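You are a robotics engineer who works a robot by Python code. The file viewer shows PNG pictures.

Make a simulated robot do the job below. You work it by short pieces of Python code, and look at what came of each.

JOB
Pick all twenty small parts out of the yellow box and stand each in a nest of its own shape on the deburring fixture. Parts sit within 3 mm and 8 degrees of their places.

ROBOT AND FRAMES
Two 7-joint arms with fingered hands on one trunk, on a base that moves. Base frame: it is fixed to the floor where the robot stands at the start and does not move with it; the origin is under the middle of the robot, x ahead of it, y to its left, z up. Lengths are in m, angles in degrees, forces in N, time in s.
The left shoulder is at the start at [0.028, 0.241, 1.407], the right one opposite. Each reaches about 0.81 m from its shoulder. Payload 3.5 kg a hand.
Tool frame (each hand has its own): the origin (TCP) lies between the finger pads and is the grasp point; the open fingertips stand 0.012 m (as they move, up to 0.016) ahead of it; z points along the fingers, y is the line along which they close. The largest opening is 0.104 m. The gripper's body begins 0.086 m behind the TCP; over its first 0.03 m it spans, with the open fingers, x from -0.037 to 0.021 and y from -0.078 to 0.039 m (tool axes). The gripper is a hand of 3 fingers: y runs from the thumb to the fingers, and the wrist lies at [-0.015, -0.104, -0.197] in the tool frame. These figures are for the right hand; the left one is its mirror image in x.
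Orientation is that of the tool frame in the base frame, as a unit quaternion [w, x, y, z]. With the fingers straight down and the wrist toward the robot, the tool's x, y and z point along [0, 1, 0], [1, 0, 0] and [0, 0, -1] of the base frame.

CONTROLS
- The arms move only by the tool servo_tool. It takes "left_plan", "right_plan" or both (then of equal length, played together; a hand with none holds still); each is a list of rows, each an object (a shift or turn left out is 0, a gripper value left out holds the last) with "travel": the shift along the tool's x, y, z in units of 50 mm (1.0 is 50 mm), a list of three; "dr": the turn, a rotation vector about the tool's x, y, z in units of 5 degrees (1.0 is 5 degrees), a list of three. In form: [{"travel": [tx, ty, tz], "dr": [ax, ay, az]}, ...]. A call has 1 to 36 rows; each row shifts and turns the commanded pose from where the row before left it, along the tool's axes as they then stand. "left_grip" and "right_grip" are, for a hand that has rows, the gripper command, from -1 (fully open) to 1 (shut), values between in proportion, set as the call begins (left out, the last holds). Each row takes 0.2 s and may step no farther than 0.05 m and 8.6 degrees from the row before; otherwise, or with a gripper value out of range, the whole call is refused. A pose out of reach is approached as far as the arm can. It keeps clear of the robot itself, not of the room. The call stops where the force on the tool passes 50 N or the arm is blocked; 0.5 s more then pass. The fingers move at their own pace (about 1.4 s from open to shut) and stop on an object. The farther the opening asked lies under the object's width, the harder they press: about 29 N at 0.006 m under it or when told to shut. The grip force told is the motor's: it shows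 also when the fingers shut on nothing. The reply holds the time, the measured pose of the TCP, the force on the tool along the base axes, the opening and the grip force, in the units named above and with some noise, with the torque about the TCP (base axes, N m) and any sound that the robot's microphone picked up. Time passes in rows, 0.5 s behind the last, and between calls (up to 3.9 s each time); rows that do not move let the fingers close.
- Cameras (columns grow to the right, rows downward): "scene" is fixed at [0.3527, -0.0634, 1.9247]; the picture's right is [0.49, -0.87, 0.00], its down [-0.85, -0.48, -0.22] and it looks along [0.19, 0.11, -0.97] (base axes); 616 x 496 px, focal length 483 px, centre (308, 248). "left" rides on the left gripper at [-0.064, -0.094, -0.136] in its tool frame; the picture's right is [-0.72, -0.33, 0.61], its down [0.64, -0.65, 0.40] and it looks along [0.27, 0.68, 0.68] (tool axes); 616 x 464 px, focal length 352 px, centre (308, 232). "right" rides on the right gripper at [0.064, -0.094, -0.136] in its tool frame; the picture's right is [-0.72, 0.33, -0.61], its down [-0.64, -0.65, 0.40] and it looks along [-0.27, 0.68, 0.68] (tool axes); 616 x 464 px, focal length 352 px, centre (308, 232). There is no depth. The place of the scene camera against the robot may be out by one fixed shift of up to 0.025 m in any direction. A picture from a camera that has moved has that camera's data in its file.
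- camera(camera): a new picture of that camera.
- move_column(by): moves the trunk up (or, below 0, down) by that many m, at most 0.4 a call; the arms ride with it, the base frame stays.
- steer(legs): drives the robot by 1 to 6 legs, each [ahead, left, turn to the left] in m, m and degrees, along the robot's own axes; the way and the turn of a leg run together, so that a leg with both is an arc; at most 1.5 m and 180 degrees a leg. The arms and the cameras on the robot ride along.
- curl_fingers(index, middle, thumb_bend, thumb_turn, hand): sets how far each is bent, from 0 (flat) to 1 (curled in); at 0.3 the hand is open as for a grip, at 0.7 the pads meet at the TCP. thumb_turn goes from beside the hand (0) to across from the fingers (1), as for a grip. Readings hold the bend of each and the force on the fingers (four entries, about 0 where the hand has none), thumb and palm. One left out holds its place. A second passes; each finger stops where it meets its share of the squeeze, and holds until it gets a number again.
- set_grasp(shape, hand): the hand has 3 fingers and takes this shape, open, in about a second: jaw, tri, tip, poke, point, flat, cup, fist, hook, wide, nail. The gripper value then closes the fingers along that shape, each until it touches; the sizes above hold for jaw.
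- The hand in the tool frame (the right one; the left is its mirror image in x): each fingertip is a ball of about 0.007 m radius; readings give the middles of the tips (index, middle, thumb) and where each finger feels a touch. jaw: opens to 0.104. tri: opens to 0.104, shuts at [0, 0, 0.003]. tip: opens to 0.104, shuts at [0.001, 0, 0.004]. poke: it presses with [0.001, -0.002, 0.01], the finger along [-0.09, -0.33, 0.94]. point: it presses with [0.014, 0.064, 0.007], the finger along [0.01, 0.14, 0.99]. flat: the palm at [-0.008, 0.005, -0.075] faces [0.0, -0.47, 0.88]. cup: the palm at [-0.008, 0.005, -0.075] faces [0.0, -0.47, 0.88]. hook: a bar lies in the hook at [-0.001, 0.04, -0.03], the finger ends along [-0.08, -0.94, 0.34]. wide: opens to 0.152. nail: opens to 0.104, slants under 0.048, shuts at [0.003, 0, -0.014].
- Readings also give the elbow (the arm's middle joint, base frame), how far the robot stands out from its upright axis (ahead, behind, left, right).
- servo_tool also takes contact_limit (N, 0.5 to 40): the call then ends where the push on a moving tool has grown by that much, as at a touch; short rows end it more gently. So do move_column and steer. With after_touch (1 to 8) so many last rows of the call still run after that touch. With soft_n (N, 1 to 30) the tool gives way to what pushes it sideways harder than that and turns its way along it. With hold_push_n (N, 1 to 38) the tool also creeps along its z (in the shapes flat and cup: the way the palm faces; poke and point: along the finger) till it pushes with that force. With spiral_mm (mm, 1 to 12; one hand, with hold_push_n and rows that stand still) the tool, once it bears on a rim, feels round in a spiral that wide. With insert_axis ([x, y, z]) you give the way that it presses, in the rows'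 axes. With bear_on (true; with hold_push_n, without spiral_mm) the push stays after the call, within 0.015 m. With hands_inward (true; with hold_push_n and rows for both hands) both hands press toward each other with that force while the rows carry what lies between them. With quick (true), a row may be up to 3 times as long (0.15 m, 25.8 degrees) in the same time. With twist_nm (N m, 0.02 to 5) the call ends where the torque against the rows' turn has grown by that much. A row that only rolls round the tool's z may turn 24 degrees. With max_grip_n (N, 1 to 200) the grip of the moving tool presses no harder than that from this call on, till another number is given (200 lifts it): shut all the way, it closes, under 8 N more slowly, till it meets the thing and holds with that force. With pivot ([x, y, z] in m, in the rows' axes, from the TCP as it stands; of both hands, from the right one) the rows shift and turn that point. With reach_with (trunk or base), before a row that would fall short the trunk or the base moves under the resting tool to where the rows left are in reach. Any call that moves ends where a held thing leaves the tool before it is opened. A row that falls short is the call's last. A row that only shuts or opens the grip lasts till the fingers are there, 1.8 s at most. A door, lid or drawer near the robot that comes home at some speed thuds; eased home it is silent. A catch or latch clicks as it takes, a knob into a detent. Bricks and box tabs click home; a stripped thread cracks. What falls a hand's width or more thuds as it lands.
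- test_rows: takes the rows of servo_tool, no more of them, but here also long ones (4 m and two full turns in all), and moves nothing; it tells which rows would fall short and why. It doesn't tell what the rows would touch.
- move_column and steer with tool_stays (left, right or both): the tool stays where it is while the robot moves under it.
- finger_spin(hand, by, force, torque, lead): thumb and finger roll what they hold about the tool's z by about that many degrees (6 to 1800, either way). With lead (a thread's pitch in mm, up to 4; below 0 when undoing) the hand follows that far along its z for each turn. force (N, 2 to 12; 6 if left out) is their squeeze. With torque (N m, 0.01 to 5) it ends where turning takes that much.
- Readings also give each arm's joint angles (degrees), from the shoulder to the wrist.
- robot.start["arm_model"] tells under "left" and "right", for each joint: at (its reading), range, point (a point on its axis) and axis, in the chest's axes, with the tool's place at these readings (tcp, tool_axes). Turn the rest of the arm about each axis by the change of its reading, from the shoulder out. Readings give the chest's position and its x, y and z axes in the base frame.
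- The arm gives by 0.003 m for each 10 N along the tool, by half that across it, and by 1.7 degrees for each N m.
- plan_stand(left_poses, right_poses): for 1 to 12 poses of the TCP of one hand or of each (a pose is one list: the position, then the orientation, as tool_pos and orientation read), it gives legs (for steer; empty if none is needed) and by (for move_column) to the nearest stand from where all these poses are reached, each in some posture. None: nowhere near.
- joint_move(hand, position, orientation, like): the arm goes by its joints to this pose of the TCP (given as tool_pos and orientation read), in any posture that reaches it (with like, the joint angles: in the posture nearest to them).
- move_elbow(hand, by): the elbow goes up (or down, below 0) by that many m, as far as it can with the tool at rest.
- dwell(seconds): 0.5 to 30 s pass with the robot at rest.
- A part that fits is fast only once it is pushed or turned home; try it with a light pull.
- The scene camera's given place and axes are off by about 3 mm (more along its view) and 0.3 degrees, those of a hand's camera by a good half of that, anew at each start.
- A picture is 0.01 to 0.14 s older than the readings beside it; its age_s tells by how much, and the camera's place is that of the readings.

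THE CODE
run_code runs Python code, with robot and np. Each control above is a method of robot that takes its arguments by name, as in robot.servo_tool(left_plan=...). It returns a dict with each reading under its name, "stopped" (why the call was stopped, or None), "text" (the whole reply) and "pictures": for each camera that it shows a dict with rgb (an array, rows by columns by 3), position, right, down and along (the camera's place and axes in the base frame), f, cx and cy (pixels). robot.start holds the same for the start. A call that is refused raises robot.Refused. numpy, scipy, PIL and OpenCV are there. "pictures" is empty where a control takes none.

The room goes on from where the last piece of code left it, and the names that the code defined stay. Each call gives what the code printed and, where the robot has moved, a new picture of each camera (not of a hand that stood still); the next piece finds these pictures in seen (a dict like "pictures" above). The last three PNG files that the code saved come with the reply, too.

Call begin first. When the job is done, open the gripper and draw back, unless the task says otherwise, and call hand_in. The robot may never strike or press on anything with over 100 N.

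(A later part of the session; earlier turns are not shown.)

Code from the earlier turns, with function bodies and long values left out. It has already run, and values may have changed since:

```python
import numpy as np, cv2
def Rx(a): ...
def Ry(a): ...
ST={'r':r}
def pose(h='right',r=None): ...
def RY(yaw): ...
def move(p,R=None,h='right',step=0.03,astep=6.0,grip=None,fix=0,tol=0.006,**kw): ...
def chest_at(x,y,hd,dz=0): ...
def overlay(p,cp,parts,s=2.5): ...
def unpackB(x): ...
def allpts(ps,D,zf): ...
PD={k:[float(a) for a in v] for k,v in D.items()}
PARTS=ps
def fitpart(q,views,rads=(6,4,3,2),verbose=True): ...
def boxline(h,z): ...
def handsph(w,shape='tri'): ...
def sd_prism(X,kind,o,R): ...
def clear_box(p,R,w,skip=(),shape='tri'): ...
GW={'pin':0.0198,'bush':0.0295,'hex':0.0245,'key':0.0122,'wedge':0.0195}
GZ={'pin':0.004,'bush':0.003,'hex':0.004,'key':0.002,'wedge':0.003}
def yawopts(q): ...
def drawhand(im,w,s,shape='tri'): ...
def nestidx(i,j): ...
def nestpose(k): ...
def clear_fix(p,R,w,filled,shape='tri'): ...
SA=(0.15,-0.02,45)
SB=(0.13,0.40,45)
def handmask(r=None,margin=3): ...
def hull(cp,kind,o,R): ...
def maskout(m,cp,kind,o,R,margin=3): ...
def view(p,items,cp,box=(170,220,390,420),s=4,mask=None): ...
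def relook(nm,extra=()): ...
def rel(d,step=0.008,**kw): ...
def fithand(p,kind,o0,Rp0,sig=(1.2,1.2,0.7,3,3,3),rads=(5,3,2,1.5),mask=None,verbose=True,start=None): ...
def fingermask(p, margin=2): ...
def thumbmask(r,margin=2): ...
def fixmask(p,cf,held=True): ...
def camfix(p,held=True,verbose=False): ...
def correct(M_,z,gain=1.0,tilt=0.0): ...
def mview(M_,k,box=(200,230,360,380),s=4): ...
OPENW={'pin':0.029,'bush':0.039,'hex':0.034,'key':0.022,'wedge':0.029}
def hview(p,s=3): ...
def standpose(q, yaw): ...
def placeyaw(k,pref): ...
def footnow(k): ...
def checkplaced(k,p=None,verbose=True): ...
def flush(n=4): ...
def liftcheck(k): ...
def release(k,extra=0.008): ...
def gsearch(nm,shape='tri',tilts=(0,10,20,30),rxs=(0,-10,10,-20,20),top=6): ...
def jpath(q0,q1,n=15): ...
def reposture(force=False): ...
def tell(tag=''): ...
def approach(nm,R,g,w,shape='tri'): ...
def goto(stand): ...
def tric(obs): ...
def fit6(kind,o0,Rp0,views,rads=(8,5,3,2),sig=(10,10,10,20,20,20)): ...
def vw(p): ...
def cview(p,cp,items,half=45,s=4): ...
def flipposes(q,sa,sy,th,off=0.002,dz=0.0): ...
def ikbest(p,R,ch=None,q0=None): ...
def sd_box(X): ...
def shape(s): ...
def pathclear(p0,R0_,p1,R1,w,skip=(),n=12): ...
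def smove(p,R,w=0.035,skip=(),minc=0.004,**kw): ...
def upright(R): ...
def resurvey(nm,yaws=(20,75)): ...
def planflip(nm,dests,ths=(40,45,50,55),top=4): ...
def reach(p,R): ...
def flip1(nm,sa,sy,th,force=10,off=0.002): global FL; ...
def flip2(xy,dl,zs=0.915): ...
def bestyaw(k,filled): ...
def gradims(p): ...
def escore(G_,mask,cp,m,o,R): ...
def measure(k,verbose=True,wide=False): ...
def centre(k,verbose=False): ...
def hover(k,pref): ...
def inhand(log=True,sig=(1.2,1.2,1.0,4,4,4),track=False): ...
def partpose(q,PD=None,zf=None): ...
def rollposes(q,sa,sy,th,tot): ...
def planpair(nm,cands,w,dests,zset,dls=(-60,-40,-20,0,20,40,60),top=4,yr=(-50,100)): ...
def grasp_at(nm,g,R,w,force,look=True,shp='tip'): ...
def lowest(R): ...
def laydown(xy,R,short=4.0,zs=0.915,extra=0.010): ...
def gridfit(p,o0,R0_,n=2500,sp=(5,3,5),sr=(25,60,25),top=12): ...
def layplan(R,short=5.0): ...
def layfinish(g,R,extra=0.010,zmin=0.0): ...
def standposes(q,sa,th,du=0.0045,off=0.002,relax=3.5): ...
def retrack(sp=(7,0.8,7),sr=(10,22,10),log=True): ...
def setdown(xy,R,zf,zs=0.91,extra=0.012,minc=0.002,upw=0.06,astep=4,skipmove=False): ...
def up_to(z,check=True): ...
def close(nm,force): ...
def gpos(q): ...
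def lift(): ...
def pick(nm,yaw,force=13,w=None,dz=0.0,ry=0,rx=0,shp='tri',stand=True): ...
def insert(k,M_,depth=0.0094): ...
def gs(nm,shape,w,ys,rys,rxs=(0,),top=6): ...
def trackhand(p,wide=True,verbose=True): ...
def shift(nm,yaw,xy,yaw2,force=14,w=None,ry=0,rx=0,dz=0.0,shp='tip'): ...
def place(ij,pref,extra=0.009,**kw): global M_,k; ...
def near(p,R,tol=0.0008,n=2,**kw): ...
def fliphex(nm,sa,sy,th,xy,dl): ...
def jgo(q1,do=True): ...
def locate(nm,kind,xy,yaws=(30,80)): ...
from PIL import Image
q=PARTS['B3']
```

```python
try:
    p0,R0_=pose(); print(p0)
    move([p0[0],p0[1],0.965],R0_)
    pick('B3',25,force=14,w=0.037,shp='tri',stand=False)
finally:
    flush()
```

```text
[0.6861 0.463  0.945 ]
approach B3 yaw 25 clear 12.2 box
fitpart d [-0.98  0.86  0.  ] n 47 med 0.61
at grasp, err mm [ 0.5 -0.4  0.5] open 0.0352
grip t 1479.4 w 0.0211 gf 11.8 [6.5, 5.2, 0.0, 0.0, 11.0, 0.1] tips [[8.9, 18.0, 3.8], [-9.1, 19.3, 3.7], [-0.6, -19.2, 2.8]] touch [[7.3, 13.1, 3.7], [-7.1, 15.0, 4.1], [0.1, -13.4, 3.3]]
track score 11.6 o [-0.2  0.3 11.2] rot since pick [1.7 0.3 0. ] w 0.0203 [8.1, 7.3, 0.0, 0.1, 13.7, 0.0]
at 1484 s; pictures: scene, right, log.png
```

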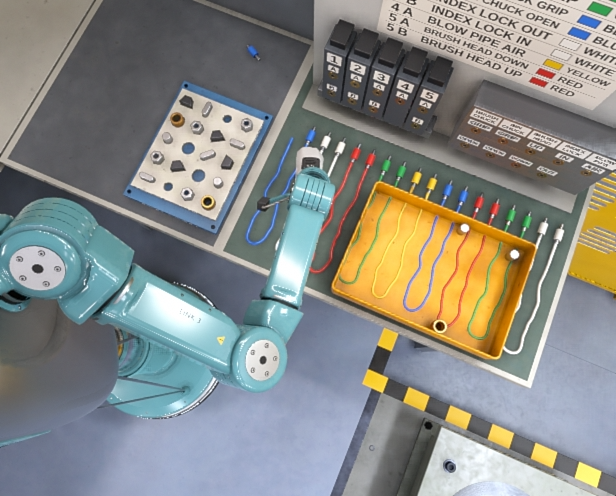

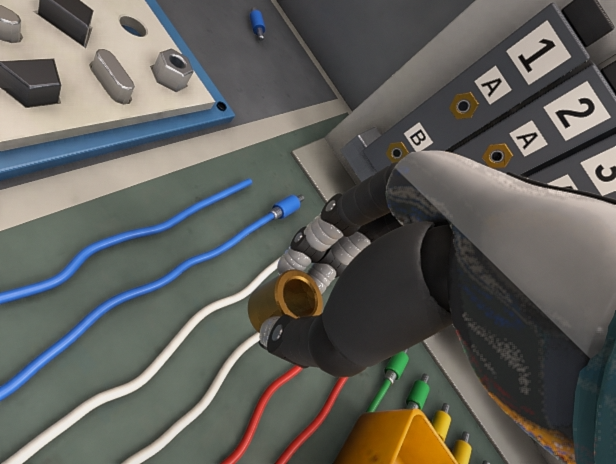

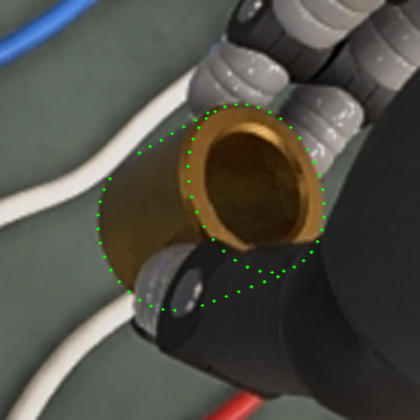

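```python
try:
    place((2,1),51,extra=0.008)
finally:
    flush()
Image.fromarray(robot.start['pictures']['scene']['rgb']).resize((1232,992)).save('start.png')
```

```text
place (2, 1) yaw 51.0 clear 8.2 (1, 1)
foot mm [-0.8  0.4 46.9] yaw 0.0 tilt [-0.3 -0.7] | cam corr [-0.1 -0.4 -0.7] o [-0.5  0.3 11.5] score 11.6 [7.8, 7.3, 0.0, 0.0, 13.4, 0.0]
foot mm [-0.8 -0.4 26.5] yaw 0.0 tilt [ 0.4 -0.8] | cam corr [-0.3 -0.9  0.3] o [-0.1  0.2 11.2] score 12.0 [7.2, 6.0, 0.0, 0.0, 13.8, 0.1]
centred after 0 [ 0.31 -0.02  5.83] yaw 0.0 tilt [ 0.1 -0.8] o [-0.   0.2 11.3] score 11.5 [7.2, 6.0, 0.0, 0.0, 13.8, 0.0]
STOPPED: stopped in row 6 (right hand): the force on the tool changed by as much as was asked; the commanded pose now lies on the row's line, as far along as the tool got
  foot [-0.2  0.4 -0.9] F [-1.  -0.1 -0.3] [7.0, 6.4, 0.0, 0.1, 14.1, 0.0]
foot mm [-0.3  0.   5.1] yaw 0.0 tilt [ 0.3 -0.5] | cam corr [-0.9 -0.4 -0.1] o [-0.2  0.1 11.3] score 12.4 [7.0, 6.8, 0.1, 0.0, 13.8, 0.0]
  foot [-0.2  0.1  3.9] F [ 0.1  0.1 -0.8] [7.0, 6.6, 0.0, 0.0, 13.9, 0.1]
STOPPED: stopped in row 5 (right hand): the force on the tool changed by as much as was asked; the commanded pose now lies on the row's line, as far along as the tool got
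  foot [-0.2  0.2 -1. ] F [-0.6 -0.3  0.3] [7.2, 6.6, 0.1, 0.1, 14.2, 0.0]
foot mm [0.1 0.  5.4] yaw 0.0 tilt [-0.1 -0.2] | cam corr [-0.7 -0.  -0.2] o [-0.2 -0.  11.3] score 11.5 [7.4, 6.6, 0.1, 0.1, 13.8, 0.0]
  foot [1.2 0.3 3.5] F [-0.1  0.1 -0.9] [7.4, 6.6, 0.0, 0.0, 14.0, 0.1]
STOPPED: stopped in row 5 (right hand): the force on the tool changed by as much as was asked; the commanded pose now lies on the row's line, as far along as the tool got
  foot [ 0.8  0.2 -0.1] F [-0.9 -0.3 -0.2] [7.7, 6.2, 0.0, 0.0, 14.2, 0.1]
foot mm [0.9 0.1 5.1] yaw 0.0 tilt [-0.1 -0.9] | cam corr [-0.8 -0.1 -0.7] o [-0.4 -0.2 11.3] score 11.8 [9.2, 6.7, 0.0, 0.1, 14.0, 0.0]
  foot [-0.1 -0.3  3.7] F [-0.2 -0.1 -0.8] [9.3, 6.7, 0.0, 0.1, 13.9, 0.1]
STOPPED: stopped in row 5 (right hand): the force on the tool changed by as much as was asked; the commanded pose now lies on the row's line, as far along as the tool got
  foot [-0.5  0.5 -1.4] F [-0.5  0.2  0.2] [8.9, 7.2, 0.0, 0.0, 14.3, 0.0]
foot mm [-0.4  0.2  5.1] yaw 0.0 tilt [ 0.  -1.1] | cam corr [-0.2 -0.1  0. ] o [-0.7 -0.2 11.2] score 10.8 [8.8, 7.3, 0.0, 0.1, 14.0, 0.1]
  foot [0.6 0.6 3.3] F [-0.2 -0.  -1. ] [8.7, 7.4, 0.0, 0.0, 14.0, 0.0]
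STOPPED: stopped in row 5 (right hand): the force on the tool changed by as much as was asked; the commanded pose now lies on the row's line, as far along as the tool got
  foot [ 0.2  0.5 -0.8] F [-1.1 -0.4  0.2] [7.2, 6.8, 0.0, 0.1, 14.0, 0.1]
foot mm [0.2 0.5 5.4] yaw 0.0 tilt [ 0.4 -1.1] | cam corr [-0.7 -0.1 -0.9] o [-0.7 -0.1 11.2] score 11.7 [8.0, 6.9, 0.0, 0.1, 13.9, 0.0]
  foot [0.1 0.  3.4] F [ 0.  -0.2 -0.7] [7.8, 6.9, 0.0, 0.1, 13.9, 0.0]
STOPPED: stopped in row 5 (right hand): the force on the tool changed by as much as was asked; the commanded pose now lies on the row's line, as far along as the tool got
  foot [ 0.  -0.2 -1. ] F [-0.6  0.4  0.6] [8.3, 6.4, 0.1, 0.1, 13.9, 0.1]
foot mm [-0.1 -0.2  5.4] yaw 0.0 tilt [-3.5 -1. ] | cam corr [-0.1 -0.  -1. ] o [ 0.5 -0.6 10.8] score 12.3 [8.3, 5.8, 0.0, 0.0, 13.0, 0.0]
  foot [0.8 0.8 3.8] F [ 0.   0.  -0.5] [8.2, 6.2, 0.1, 0.0, 13.2, 0.1]
STOPPED: stopped in row 5 (right hand): the force on the tool changed by as much as was asked; the commanded pose now lies on the row's line, as far along as the tool got
  foot [ 0.5  0.8 -0.3] F [-0.9 -0.8  0.3] [8.3, 8.3, 0.1, 0.1, 14.6, 0.0]
foot mm [0.4 0.6 4.8] yaw 0.0 tilt [ 0.3 -0.8] | cam corr [-0.9 -0.8 -0.7] o [-0.2  0.  11.4] score 11.9 [8.3, 8.4, 0.0, 0.0, 14.2, 0.0]
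  foot [-0.  -0.7  3.4] F [ 0.   0.1 -0.6] [8.2, 6.8, 0.1, 0.1, 13.6, 0.1]
  foot [-0.3  0.  -3.4] F [-0.   0.3 -0.5] [8.4, 6.8, 0.0, 0.1, 13.7, 0.0]
  foot [-0.3  0.  -8.4] F [ 0.2 -0.1 -1.1] [8.2, 7.0, 0.0, 0.0, 13.6, 0.0]
  open 0.03 [0.1, 0.0, 0.0, 0.1, 0.0, 0.0] None
placed (2, 1) bush offset mm,deg [-0.2 -0.5 -1.2 -0. ] n 36 med 0.52
at 1529 s; pictures: scene, right, log.png, start.png
```

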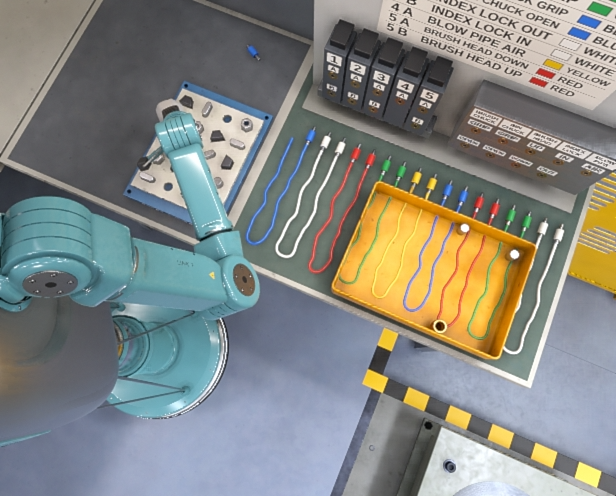

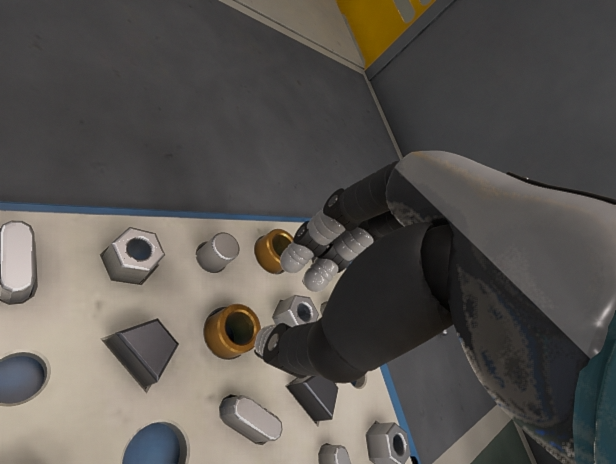

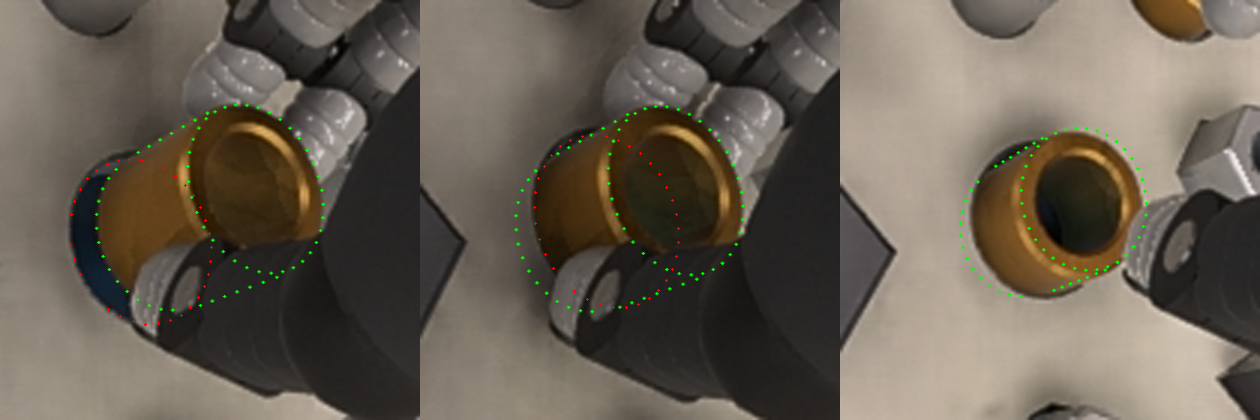

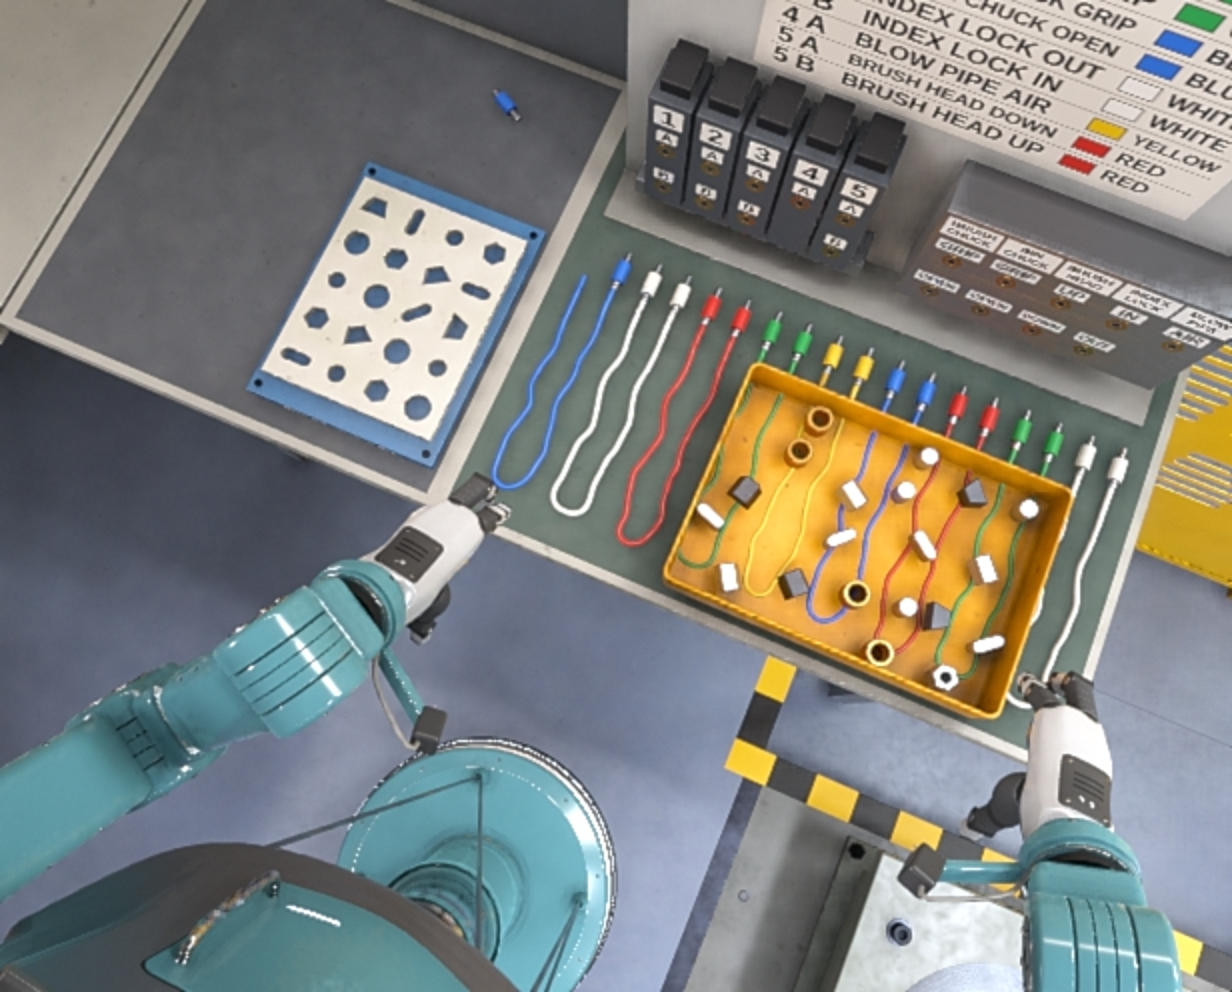

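```python
try:
    reposture()
    pick('B4',88,force=14,w=0.037,ry=5,shp='tri')
finally:
    flush()
```

```text
approach B4 yaw 88 clear 5.7 box
fitpart d [-0.2  -0.46 -0.  ] n 29 med 0.36
at grasp, err mm [0.8 0.6 0.2] open 0.0366
grip t 1551.9 w 0.0234 gf 14.2 [5.7, 6.3, 0.0, 0.0, 12.1, 0.1] tips [[8.5, 18.0, 3.6], [-8.6, 18.4, 4.1], [-0.5, -18.7, 2.0]] touch [[7.6, 13.8, 3.8], [-7.7, 14.7, 4.1], [-0.5, -14.0, 2.4]]
track score 11.9 o [-1.3  0.6  9.1] rot since pick [-0.8 -0.1 -0. ] w 0.0242 [6.6, 6.4, 0.0, 0.0, 12.6, 0.0]
at 1557 s; pictures: scene, right, left, log.png
```

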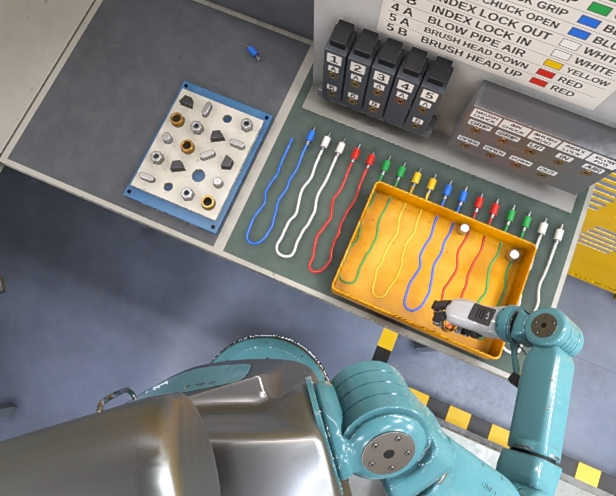

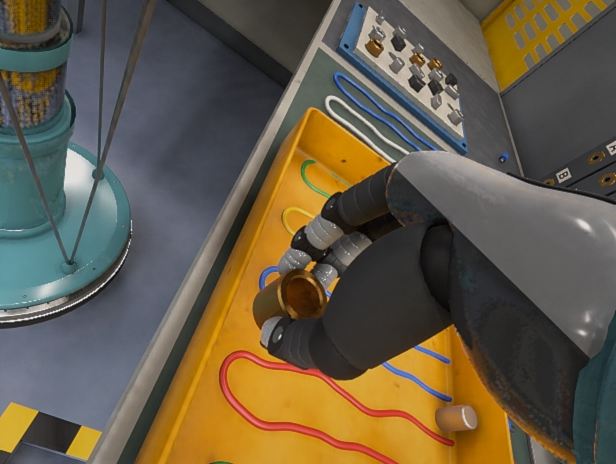

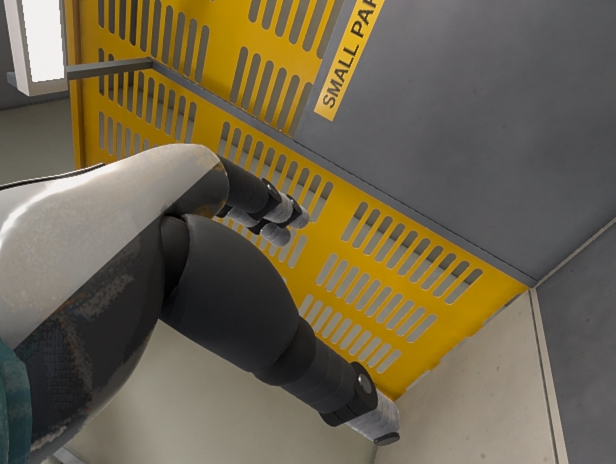

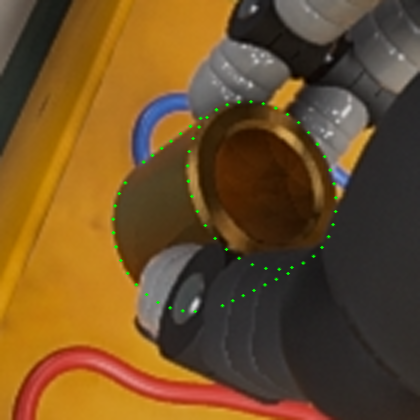

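```python
try:
    place((3,2),56,extra=0.007)
finally:
    flush()
```

```text
place (3, 2) yaw 56.0 clear 5.3 (3, 1)
foot mm [ 0.8 -2.  47. ] yaw 0.0 tilt [-1.2  0.5] | cam corr [-0.2  0.2  0.9] o [-1.4  0.7  9.3] score 11.7 [6.6, 8.1, 0.1, 0.0, 12.9, 0.0]
foot mm [-1.3  1.1 26.6] yaw 0.0 tilt [2.4 1.1] | cam corr [-0.2 -0.2  0.3] o [-1.7  0.8  9.4] score 12.4 [6.6, 8.0, 0.0, 0.0, 12.8, 0.0]
centred after 1 [-0.03 -0.27  5.13] yaw 0.0 tilt [ 0.9 -0.1] o [-1.7  0.9  9.5] score 12.1 [6.7, 8.1, 0.1, 0.0, 12.9, 0.0]
  foot [ 0.2  0.  -3.6] F [ 0.2  0.3 -0.6] [6.3, 6.9, 0.0, 0.1, 11.5, 0.1]
  foot [ 0.3 -0.1 -6.3] F [-0.3 -0.5 -0.8] [6.6, 7.1, 0.1, 0.0, 11.7, 0.1]
  open 0.0306 [0.1, 0.1, 0.0, 0.1, 0.0, 0.1] None
placed (3, 2) bush offset mm,deg [ 0.2  0.2 -1.7  0. ] n 33 med 0.50
at 1582 s; pictures: scene, right, left, log.png
```

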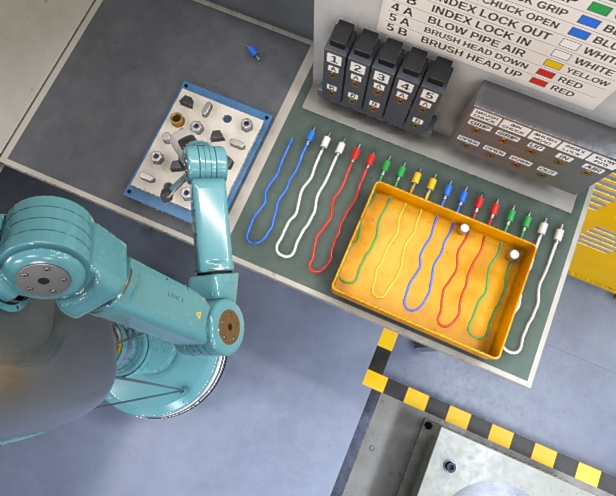

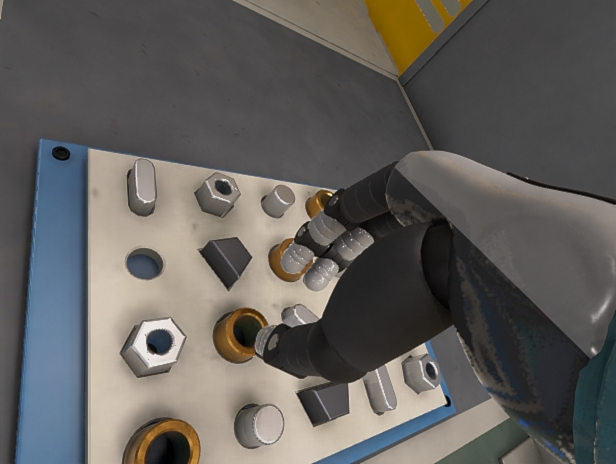

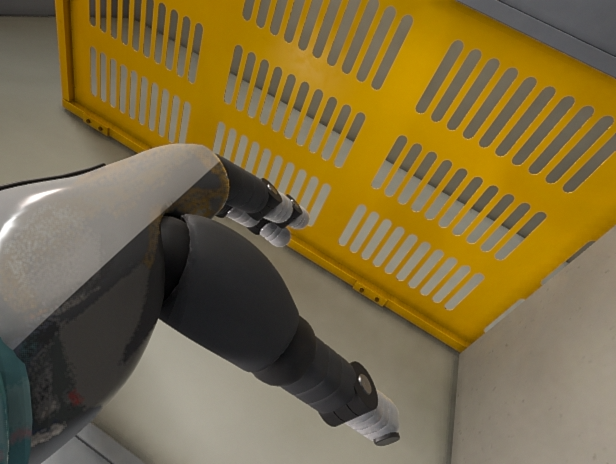

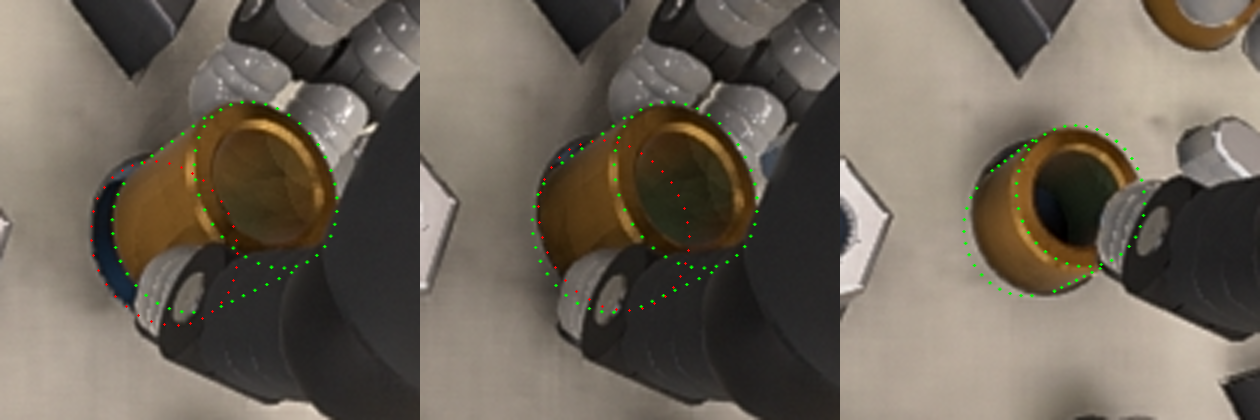

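```python
print(PD['pin'],GZ,OPENW,GW)
import time
t0=time.time()
for nm in ('P1','P3'):
    q=PARTS[nm]
    for shp,w in (('tri',0.025),('tip',0.026)):
        out=[]
        for y in range(-180,180,10):
            best=None
            for ry in (-30,-20,-10,0,10,20,30):
                for rx in (-20,-10,0,10,20):
                    R=RY(y)@Ry(ry)@Rx(rx);c=gpos(q)+[0,0,-0.0038-(0.5*0.009*abs(np.sin(np.radians(ry))) if shp=='tri' else 0)];g=c-R@[0,0,0.0038]
                    cl=clear_box(g,R,w,(nm,),shp)[0]*1e3
                    s=min(cl,5)-abs(ry)*0.03-abs(rx)*0.1
                    if best is None or s>best[0]:best=(s,y,ry,rx,round(float(cl),1))
            if best[4]>2:out.append(best[1:])
        print(nm,shp,out)
print(time.time()-t0)
```

```text
[19.776546855755388, 31.998518614930525] {'pin': 0.006, 'bush': 0.0048, 'hex': 0.006, 'key': 0.003, 'wedge': 0.0048} {'pin': 0.029, 'bush': 0.039, 'hex': 0.033, 'key': 0.022, 'wedge': 0.029} {'pin': 0.0198, 'bush': 0.0295, 'hex': 0.0245, 'key': 0.0122, 'wedge': 0.0195}
P1 tri [(-110, 20, 20, 3.4), (-100, 20, 0, 4.1), (-90, 30, 0, 4.1), (-80, 30, -20, 4.1), (90, -30, -20, 3.1), (100, -30, -10, 4.7), (110, -10, 0, 4.3), (120, -20, 20, 3.9)]
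P1 tip [(-110, 30, 20, 4.3), (-100, 20, 10, 5.2), (-90, 10, 0, 7.5), (-80, 10, 0, 6.8), (-70, 30, 0, 4.7), (-60, 30, -20, 5.0), (70, -30, -20, 4.5), (80, -20, -10, 5.5), (90, -20, 0, 7.6), (100, -10, 0, 7.0), (110, -10, 0, 4.2), (120, -30, 20, 4.8)]
P3 tri [(-160, 20, 20, 2.2), (-110, 30, -20, 3.5), (80, -20, 20, 2.9), (120, 10, 20, 3.4), (130, 10, 20, 4.1), (140, 0, 20, 5.8), (150, -10, 20, 4.1), (160, -10, 20, 3.5), (170, -20, 20, 2.6)]
P3 tip [(-160, 30, 20, 2.9), (-150, 20, 20, 4.8), (-140, 30, 10, 5.8), (-130, 30, 0, 5.8), (-120, 30, -10, 5.4), (-110, 30, -20, 6.0), (-100, 30, -20, 3.1), (-60, -10, -20, 4.2), (-50, 0, -20, 5.0), (-40, 0, -20, 4.1), (-30, 0, -20, 2.2), (-20, 10, -20, 2.6), (20, -30, -20, 3.3), (30, -20, -20, 5.4), (40, -20, -10, 5.1), (50, -30, 0, 6.9), (60, -30, 10, 6.7), (70, -30, 20, 7.0), (80, -30, 20, 3.7), (120, 10, 20, 3.0), (130, 10, 20, 4.1), (140, 0, 20, 5.5), (150, -10, 20, 4.0), (160, -10, 20, 3.1), (170, -20, 20, 2.2)]
13.226843118667603
at 1582 s; pictures: none, as the robot has not moved
```

```python
gs('P1','tri',0.025,range(100,118,2),(-5,-10,-15,-20),top=8)
gs('P3','tri',0.025,range(125,156,5),(-10,-5,0,5,10),rxs=(10,15,20,25),top=8)
try:
    reposture(); goto(SA)
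finally:
    flush()
```

```text
P1 tri (108, -20, 0, 5.2, 'box') ik 25 [ -13.   53.   13.   53.  109.  -65. -131.]
P1 tri (108, -15, 0, 5.0, 'box') ik 25 [  -7.   56.    6.   48.  110.  -67. -128.]
P1 tri (108, -10, 0, 4.8, 'box') ik 25 [   1.   57.   -0.   42.  109.  -72. -126.]
P1 tri (110, -15, 0, 4.5, 'box') ik 25 [  -5.   55.    6.   46.  109.  -70. -130.]
P1 tri (110, -10, 0, 4.3, 'box') ik 25 [   3.   57.   -2.   40.  108.  -74. -128.]
P1 tri (110, -20, 0, 4.6, 'box') ik 25 [ -11.   53.   12.   51.  109.  -66. -133.]
P1 tri (106, -20, 0, 4.5, 'box') ik 25 [ -15.   53.   13.   55.  111.  -62. -129.]
P1 tri (106, -5, 0, 4.0, 'box') ik 25 [   9.   57.   -6.   35.  107.  -76. -123.]
P3 tri (140, 0, 20, 5.8, 'box') ik 24 [   8.   63.  -17.   34.   94.  -76. -148.]
P3 tri (135, 5, 20, 5.4, 'box') ik 21 [  20.   61.  -26.   23.   89.  -79. -145.]
P3 tri (135, 0, 25, 6.5, 'box') ik 25 [  -4.   67.  -13.   47.   96.  -68. -135.]
P3 tri (140, 0, 25, 6.5, 'box') ik 25 [  -4.   66.  -13.   47.   94.  -68. -139.]
P3 tri (145, 0, 25, 6.5, 'box') ik 25 [  -5.   66.  -12.   48.   93.  -69. -143.]
P3 tri (145, -5, 20, 5.4, 'box') ik 17 [   0.   63.   -8.   37.   94.  -75. -155.]
P3 tri (125, 5, 25, 5.6, 'box') ik 25 [   8.   64.  -20.   38.   92.  -72. -127.]
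P3 tri (130, 5, 25, 5.6, 'box') ik 25 [   7.   64.  -20.   40.   91.  -72. -130.]
at 1587 s; pictures: scene, right, left
```

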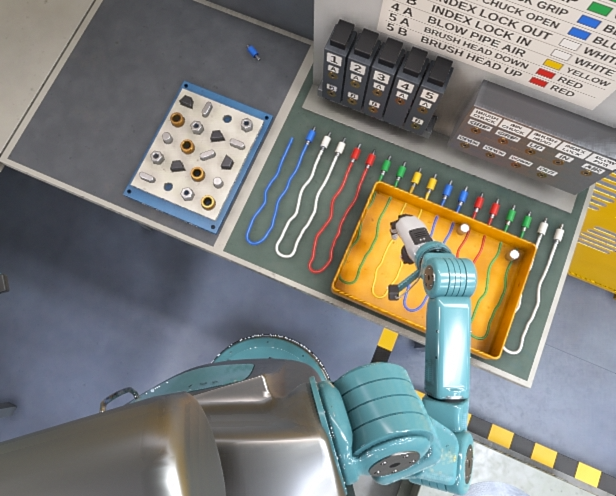

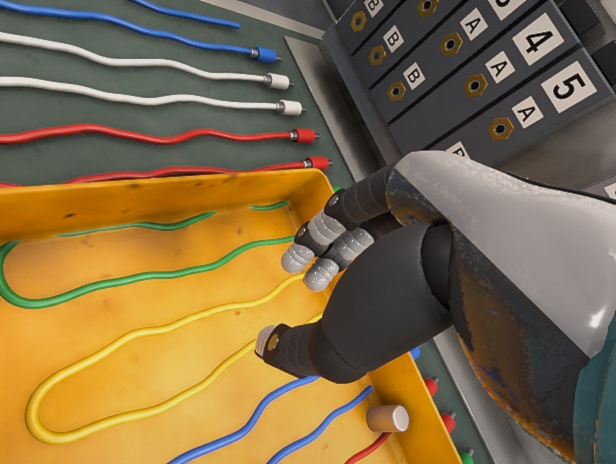

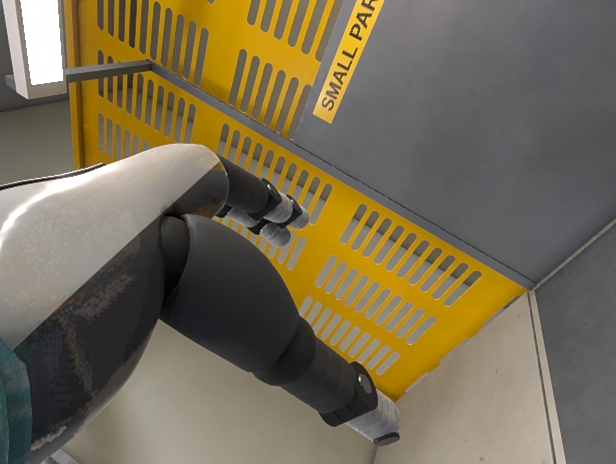

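```python
R=RY(107.5)@Ry(-10);print('wrist',R@np.array([-0.015,-0.104,-0.197]))
try:
    resurvey('P1',(50,95))
    gs('P1','tri',0.0255,np.arange(104,112,1),(-5,-10,-15),top=5)
finally:
    flush()
```

```text
wrist [ 0.0127 -0.105   0.1966]
fitpart d [0.25 0.06 0.  ] n 122 med 0.38
P1 {'kind': 'pin', 'xy': array([ 0.7753, -0.2404]), 'ang': np.float64(-1.8569698836424005), 'lying': False}
P1 tri (108, -15, 0, 4.8, 'box') ik 25 [  -7.   56.    6.   48.  110.  -68. -128.]
P1 tri (108, -10, 0, 4.6, 'box') ik 25 [   1.   57.   -0.   42.  109.  -72. -126.]
P1 tri (109, -10, 0, 4.5, 'box') ik 25 [   2.   57.   -1.   41.  108.  -73. -127.]
P1 tri (109, -15, 0, 4.6, 'box') ik 25 [  -6.   56.    5.   47.  110.  -68. -129.]
P1 tri (107, -15, 0, 4.4, 'box') ik 25 [  -8.   56.    7.   49.  110.  -67. -127.]
at 1592 s; pictures: scene, right, log.png
```

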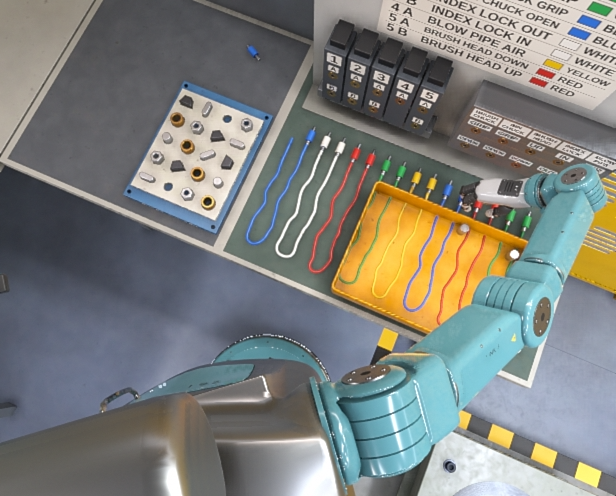

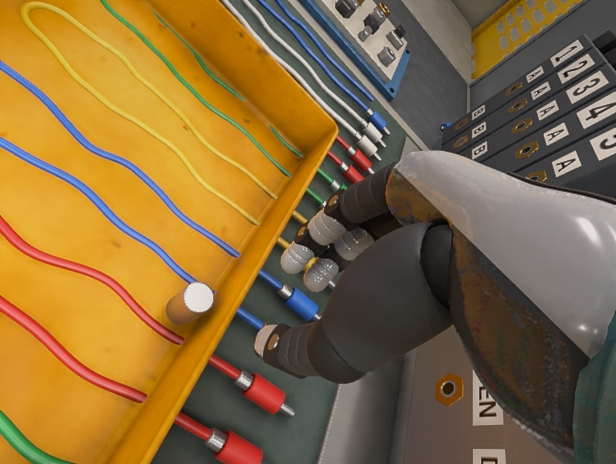

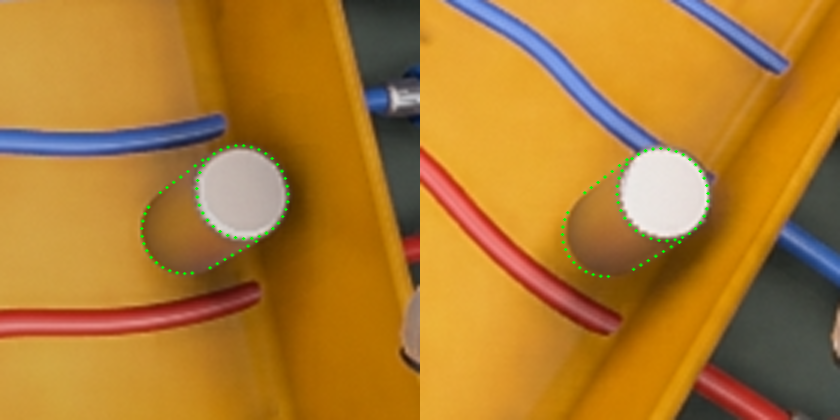

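```python
try:
    pick('P1',108,force=14,w=0.0255,ry=-10,shp='tri')
finally:
    flush()
```

```text
approach P1 yaw 108 clear 4.6 box
fitpart d [0.86 0.72 0.  ] n 53 med 0.31
at grasp, err mm [-0.4 -0.3 -0.5] open 0.0253
grip t 1604.9 w 0.011 gf 9.5 [6.9, 4.9, 0.0, 0.0, 10.0, 0.0] tips [[9.4, 11.7, 3.9], [-9.6, 13.3, 4.1], [0.2, -15.1, 2.9]] touch [[5.6, 7.9, 5.1], [-7.4, 8.1, 3.4], [0.2, -9.2, 3.1]]
track score 10.0 o [-0.4  0.6  8.9] rot since pick [-0.5 -3.3  0. ] w 0.0103 [8.1, 7.3, 0.0, 0.0, 13.9, 0.1]
at 1610 s; pictures: scene, right, log.png
```

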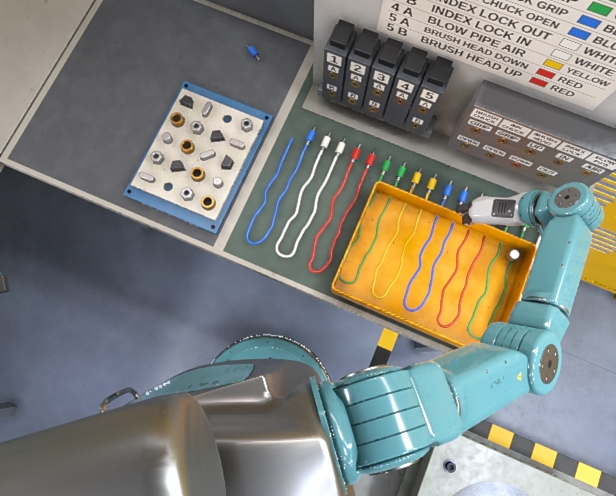

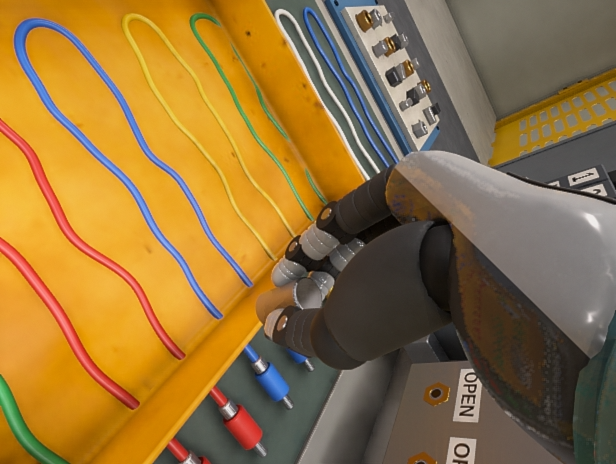

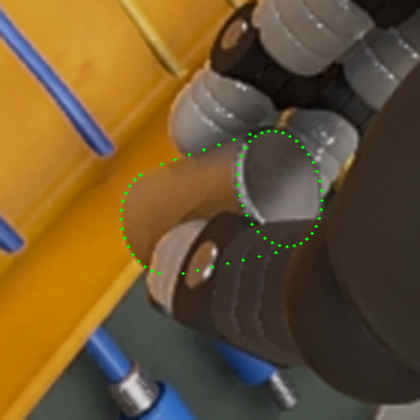

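```python
try:
    place((4,1),61,extra=0.008)
finally:
    flush()
```

```text
place (4, 1) yaw 61.0 clear 0.6 (4, 0)
foot mm [ 0.3 -0.3 45.5] yaw 0.0 tilt [-0.2  2.9] | cam corr [-0.8  0.6  0. ] o [-1.7  0.6 10.2] score 11.1 [7.8, 9.2, 0.0, 0.1, 13.4, 0.0]
foot mm [-0.5 -1.  26.2] yaw 0.0 tilt [0.6 3.9] | cam corr [-0.4  0.9  0.1] o [-1.5  0.3  9.9] score 10.8 [7.7, 9.1, 0.1, 0.1, 13.4, 0.0]
centred after 5 [ 0.17 -0.57  5.38] yaw 0.0 tilt [-1.1  1.2] o [-1.3  0.5  9.9] score 9.5 [7.4, 9.9, 0.0, 0.0, 13.5, 0.0]
STOPPED: stopped in row 6 (right hand): the force on the tool changed by as much as was asked; the commanded pose now lies on the row's line, as far along as the tool got
  foot [ 0.7  0.2 -1.9] F [-0.3 -0.5  0.1] [7.7, 9.8, 0.0, 0.0, 13.9, 0.0]
foot mm [ 1.  -1.2  5.2] yaw 0.0 tilt [-1.3  1.4] | cam corr [-0.7 -0.4 -0.5] o [-1.3  0.5  9.9] score 9.7 [7.5, 10.0, 0.0, 0.0, 13.6, 0.1]
  foot [0.1 1.  4. ] F [ 0.2 -0.3 -0.7] [7.5, 10.0, 0.0, 0.1, 13.7, 0.0]
STOPPED: stopped in row 5 (right hand): the force on the tool changed by as much as was asked; the commanded pose now lies on the row's line, as far along as the tool got
  foot [ 0.8  0.2 -1.7] F [-0.4 -0.7 -0.5] [7.0, 8.8, 0.0, 0.0, 14.0, 0.1]
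foot mm [0.7 0.6 5.7] yaw 0.0 tilt [-1.6  1.3] | cam corr [ 0.2 -0.3  0.1] o [-1.7  0.7  9.8] score 9.1 [6.9, 9.1, 0.0, 0.0, 13.7, 0.0]
  foot [0.6 0.6 3.6] F [-0.  -0.3 -0.7] [7.0, 9.2, 0.1, 0.0, 13.7, 0.0]
STOPPED: stopped in row 5 (right hand): the force on the tool changed by as much as was asked; the commanded pose now lies on the row's line, as far along as the tool got
  foot [-0.1  0.8 -3.1] F [-0.4  0.  -0.8] [7.0, 9.0, 0.1, 0.0, 13.9, 0.0]
  foot [ 0.8  0.7 -1.6] F [ 0.2 -0.4 -0.8] [7.0, 9.0, 0.0, 0.1, 13.8, 0.0]
  foot [ 1.4  0.  -9. ] F [-0.5 -0.6 -0. ] [6.3, 9.3, 0.1, 0.0, 14.2, 0.0]
  open 0.0221 [0.0, 0.0, 0.0, 0.1, 0.0, 0.0] None
placed (4, 1) pin offset mm,deg [-0.9  0.1  0.3  0. ] n 42 med 0.21
at 1652 s; pictures: scene, right, left, log.png
```

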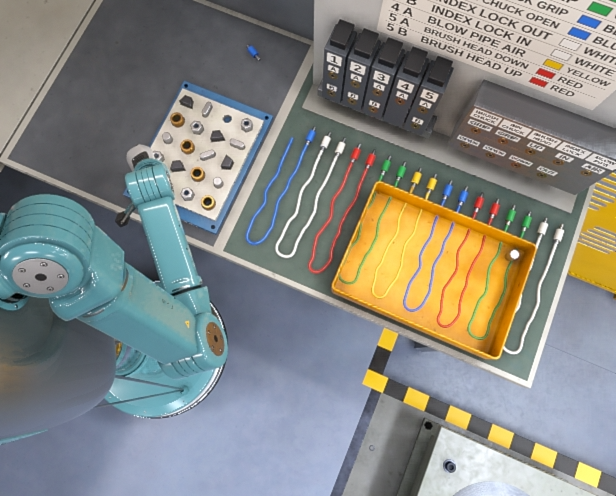

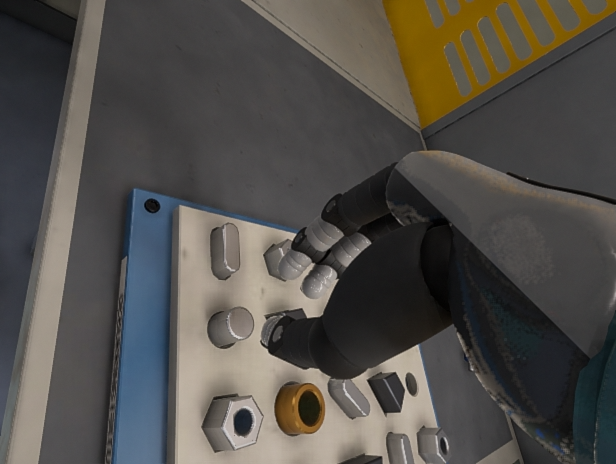

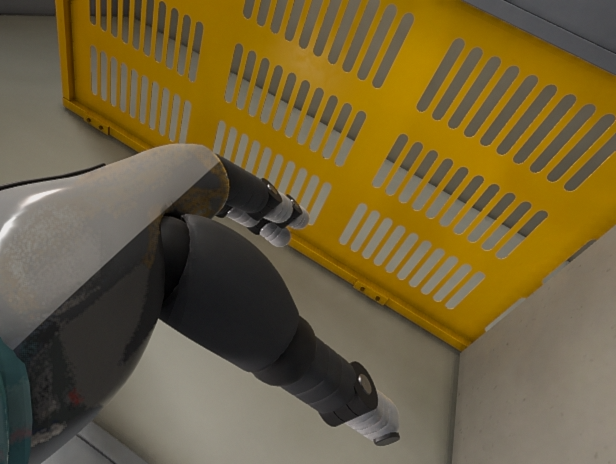

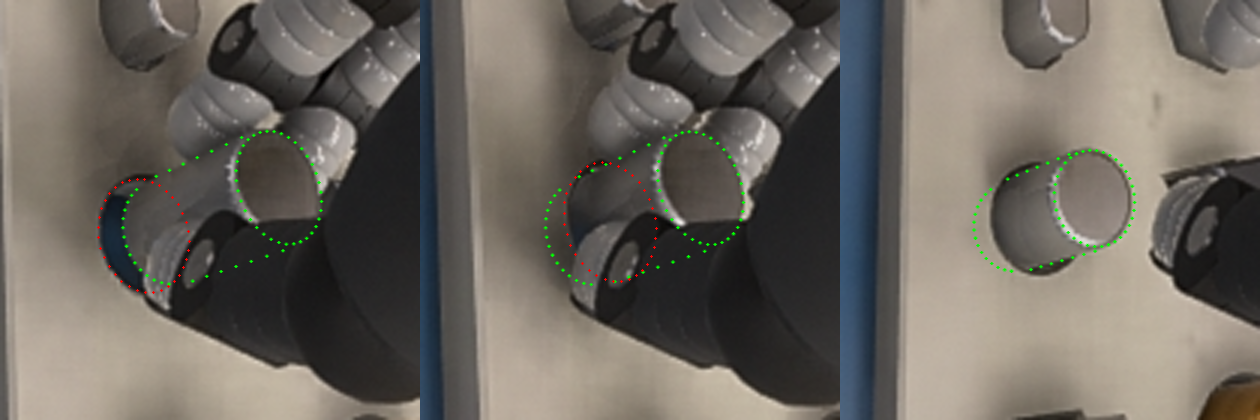

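```python
q=PARTS['P3'];print('pin centre to walls',sd_box(np.array([np.r_[q['xy'],0.89]])))
def evalg(shp,w,y,ry,rx,dz=0,oy=0):
    R=RY(y)@Ry(ry)@Rx(rx);c=gpos(q)+[0,0,dz-0.0038];g=c-R@[0,-oy,0.0038]
    return min(clear_box(g+[0,0,h],R,w,('P3',),shp)[0] for h in (0,0.01,0.02,0.03))*1e3,g,R
for rx in (5,10,12,15,20):
    best=max(((evalg('tri',0.025,y,ry,rx,-0.002,0.001)[0],y,ry) for y in range(125,156,3) for ry in (-10,-5,0,5,10)))
    print('tri rx',rx,best)
for ry in (-15,-20,-25,-30):
    best=max(((evalg('tip',0.026,y,ry,0,0,0)[0],y) for y in range(35,66,2)))
    c,g,R=evalg('tip',0.026,best[1],ry,0)
    print('tip ry',ry,best,[ (s,)+tuple(np.round(x) for x in ikbest(g,R,chest_at(*s,0.047))) for s in (SA,(0.15,-0.12,20),(0.15,-0.15,0),(0.15,-0.2,45))])
```

```text
pin centre to walls [0.03]
tri rx 5 (np.float64(-0.2948879087716315), 140, 0)
tri rx 10 (np.float64(2.5242880014215134), 140, 0)
tri rx 12 (np.float64(3.328870713863839), 140, 0)
tri rx 15 (np.float64(4.5774835138517584), 140, 0)
tri rx 20 (np.float64(5.756328357345502), 143, 0)
tip ry -15 (np.float64(2.0182727122824393), 51) [((0.15, -0.02, 45), np.int64(25), array([-37.,  46.,  32.,  67.,  99., -34., -79.])), ((0.15, -0.12, 20), np.int64(25), array([ 22.,  47., -31.,  67.,  64., -33., -41.])), ((0.15, -0.15, 0), np.int64(25), array([ 52.,  13., -46.,  30.,  69., -35., -64.])), ((0.15, -0.2, 45), np.int64(25), array([-27.,  56.,   4.,  89.,  42., -25.,  -3.]))]
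tip ry -20 (np.float64(4.134265983503019), 51) [((0.15, -0.02, 45), np.int64(25), array([-36.,  41.,  36.,  72.,  88., -32., -76.])), ((0.15, -0.12, 20), np.int64(25), array([ 20.,  47., -32.,  71.,  53., -30., -32.])), ((0.15, -0.15, 0), np.int64(25), array([ 48.,  16., -50.,  39.,  61., -31., -53.])), ((0.15, -0.2, 45), np.int64(25), array([-27.,  51.,   6.,  92.,  29., -28.,   2.]))]
tip ry -25 (np.float64(5.413810478437222), 49) [((0.15, -0.02, 45), np.float64(19.0), array([ 17.,  87., -95.,  77., -73., -31., 153.])), ((0.15, -0.12, 20), np.int64(25), array([ 17.,  45., -29.,  75.,  37., -30., -20.])), ((0.15, -0.15, 0), np.int64(25), array([ 46.,  18., -52.,  46.,  45., -28., -37.])), ((0.15, -0.2, 45), np.int64(25), array([-26.,  46.,   7.,  94.,  16., -32.,   7.]))]
tip ry -30 (np.float64(6.884295265108332), 49) [((0.15, -0.02, 45), np.int64(25), array([  6.,  86., -84.,  79., -63., -35., 139.])), ((0.15, -0.12, 20), np.int64(25), array([ 15.,  44., -28.,  77.,  25., -30., -14.])), ((0.15, -0.15, 0), np.int64(25), array([ 44.,  18., -53.,  50.,  32., -26., -28.])), ((0.15, -0.2, 45), np.int64(25), array([-25.,  44.,   7.,  96.,   6., -34.,  10.]))]
at 1652 s; pictures: none, as the robot has not moved
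```

```python
try:
    reposture(); goto(SA)
    resurvey('P3',(60,100))
    q=PARTS['P3']
    for y in (134,137,140,143):
        for rx in (13,15,17):
            c,g,R=evalg('tri',0.025,y,0,rx,-0.002,0.001)
            s_,q_=ikbest(g,R,chest_at(*SA,0.047));print(y,rx,round(c,1),round(s_),np.round(q_))
    print(ST['r']['right_joint angles'])
finally:
    flush()
```

```text
Traceback (most recent call last):
  File "code106", line 3, in <module>
    resurvey('P3',(60,100))
    ~~~~~~~~^^^^^^^^^^^^^^^
  File "code59", line 37, in resurvey
    smove(np.r_[q['xy'],0.945]+RY(y)@[-0.03,0.0,0],RY(y),skip=());p=shot();ps.append(p);v=vw(p)
    ~~~~~^^^^^^^^^^^^^^^^^^^^^^^^^^^^^^^^^^^^^^^^^^^^^^^^^^^^^^^^
  File "code59", line 11, in smove
    return move(p,R,**kw)
  File "code14", line 22, in move
    if e>tol or a>2: raise MoveErr('move err %.1f mm %.1f deg %s'%(e*1e3,a,r[h+'_joint angles']))
                     ^^^^^^^^^^^^^^^^^^^^^^^^^^^^^^^^^^^^^^^^^^^^^^^^^^^^^^^^^^^^^^^^^^^^^^^^^^^^
MoveErr: move err 14.2 mm 28.4 deg [10.9, 62.7, 24.0, 10.2, 88.9, -80.6, -112.6]
at 1661 s; pictures: scene, right, left
```

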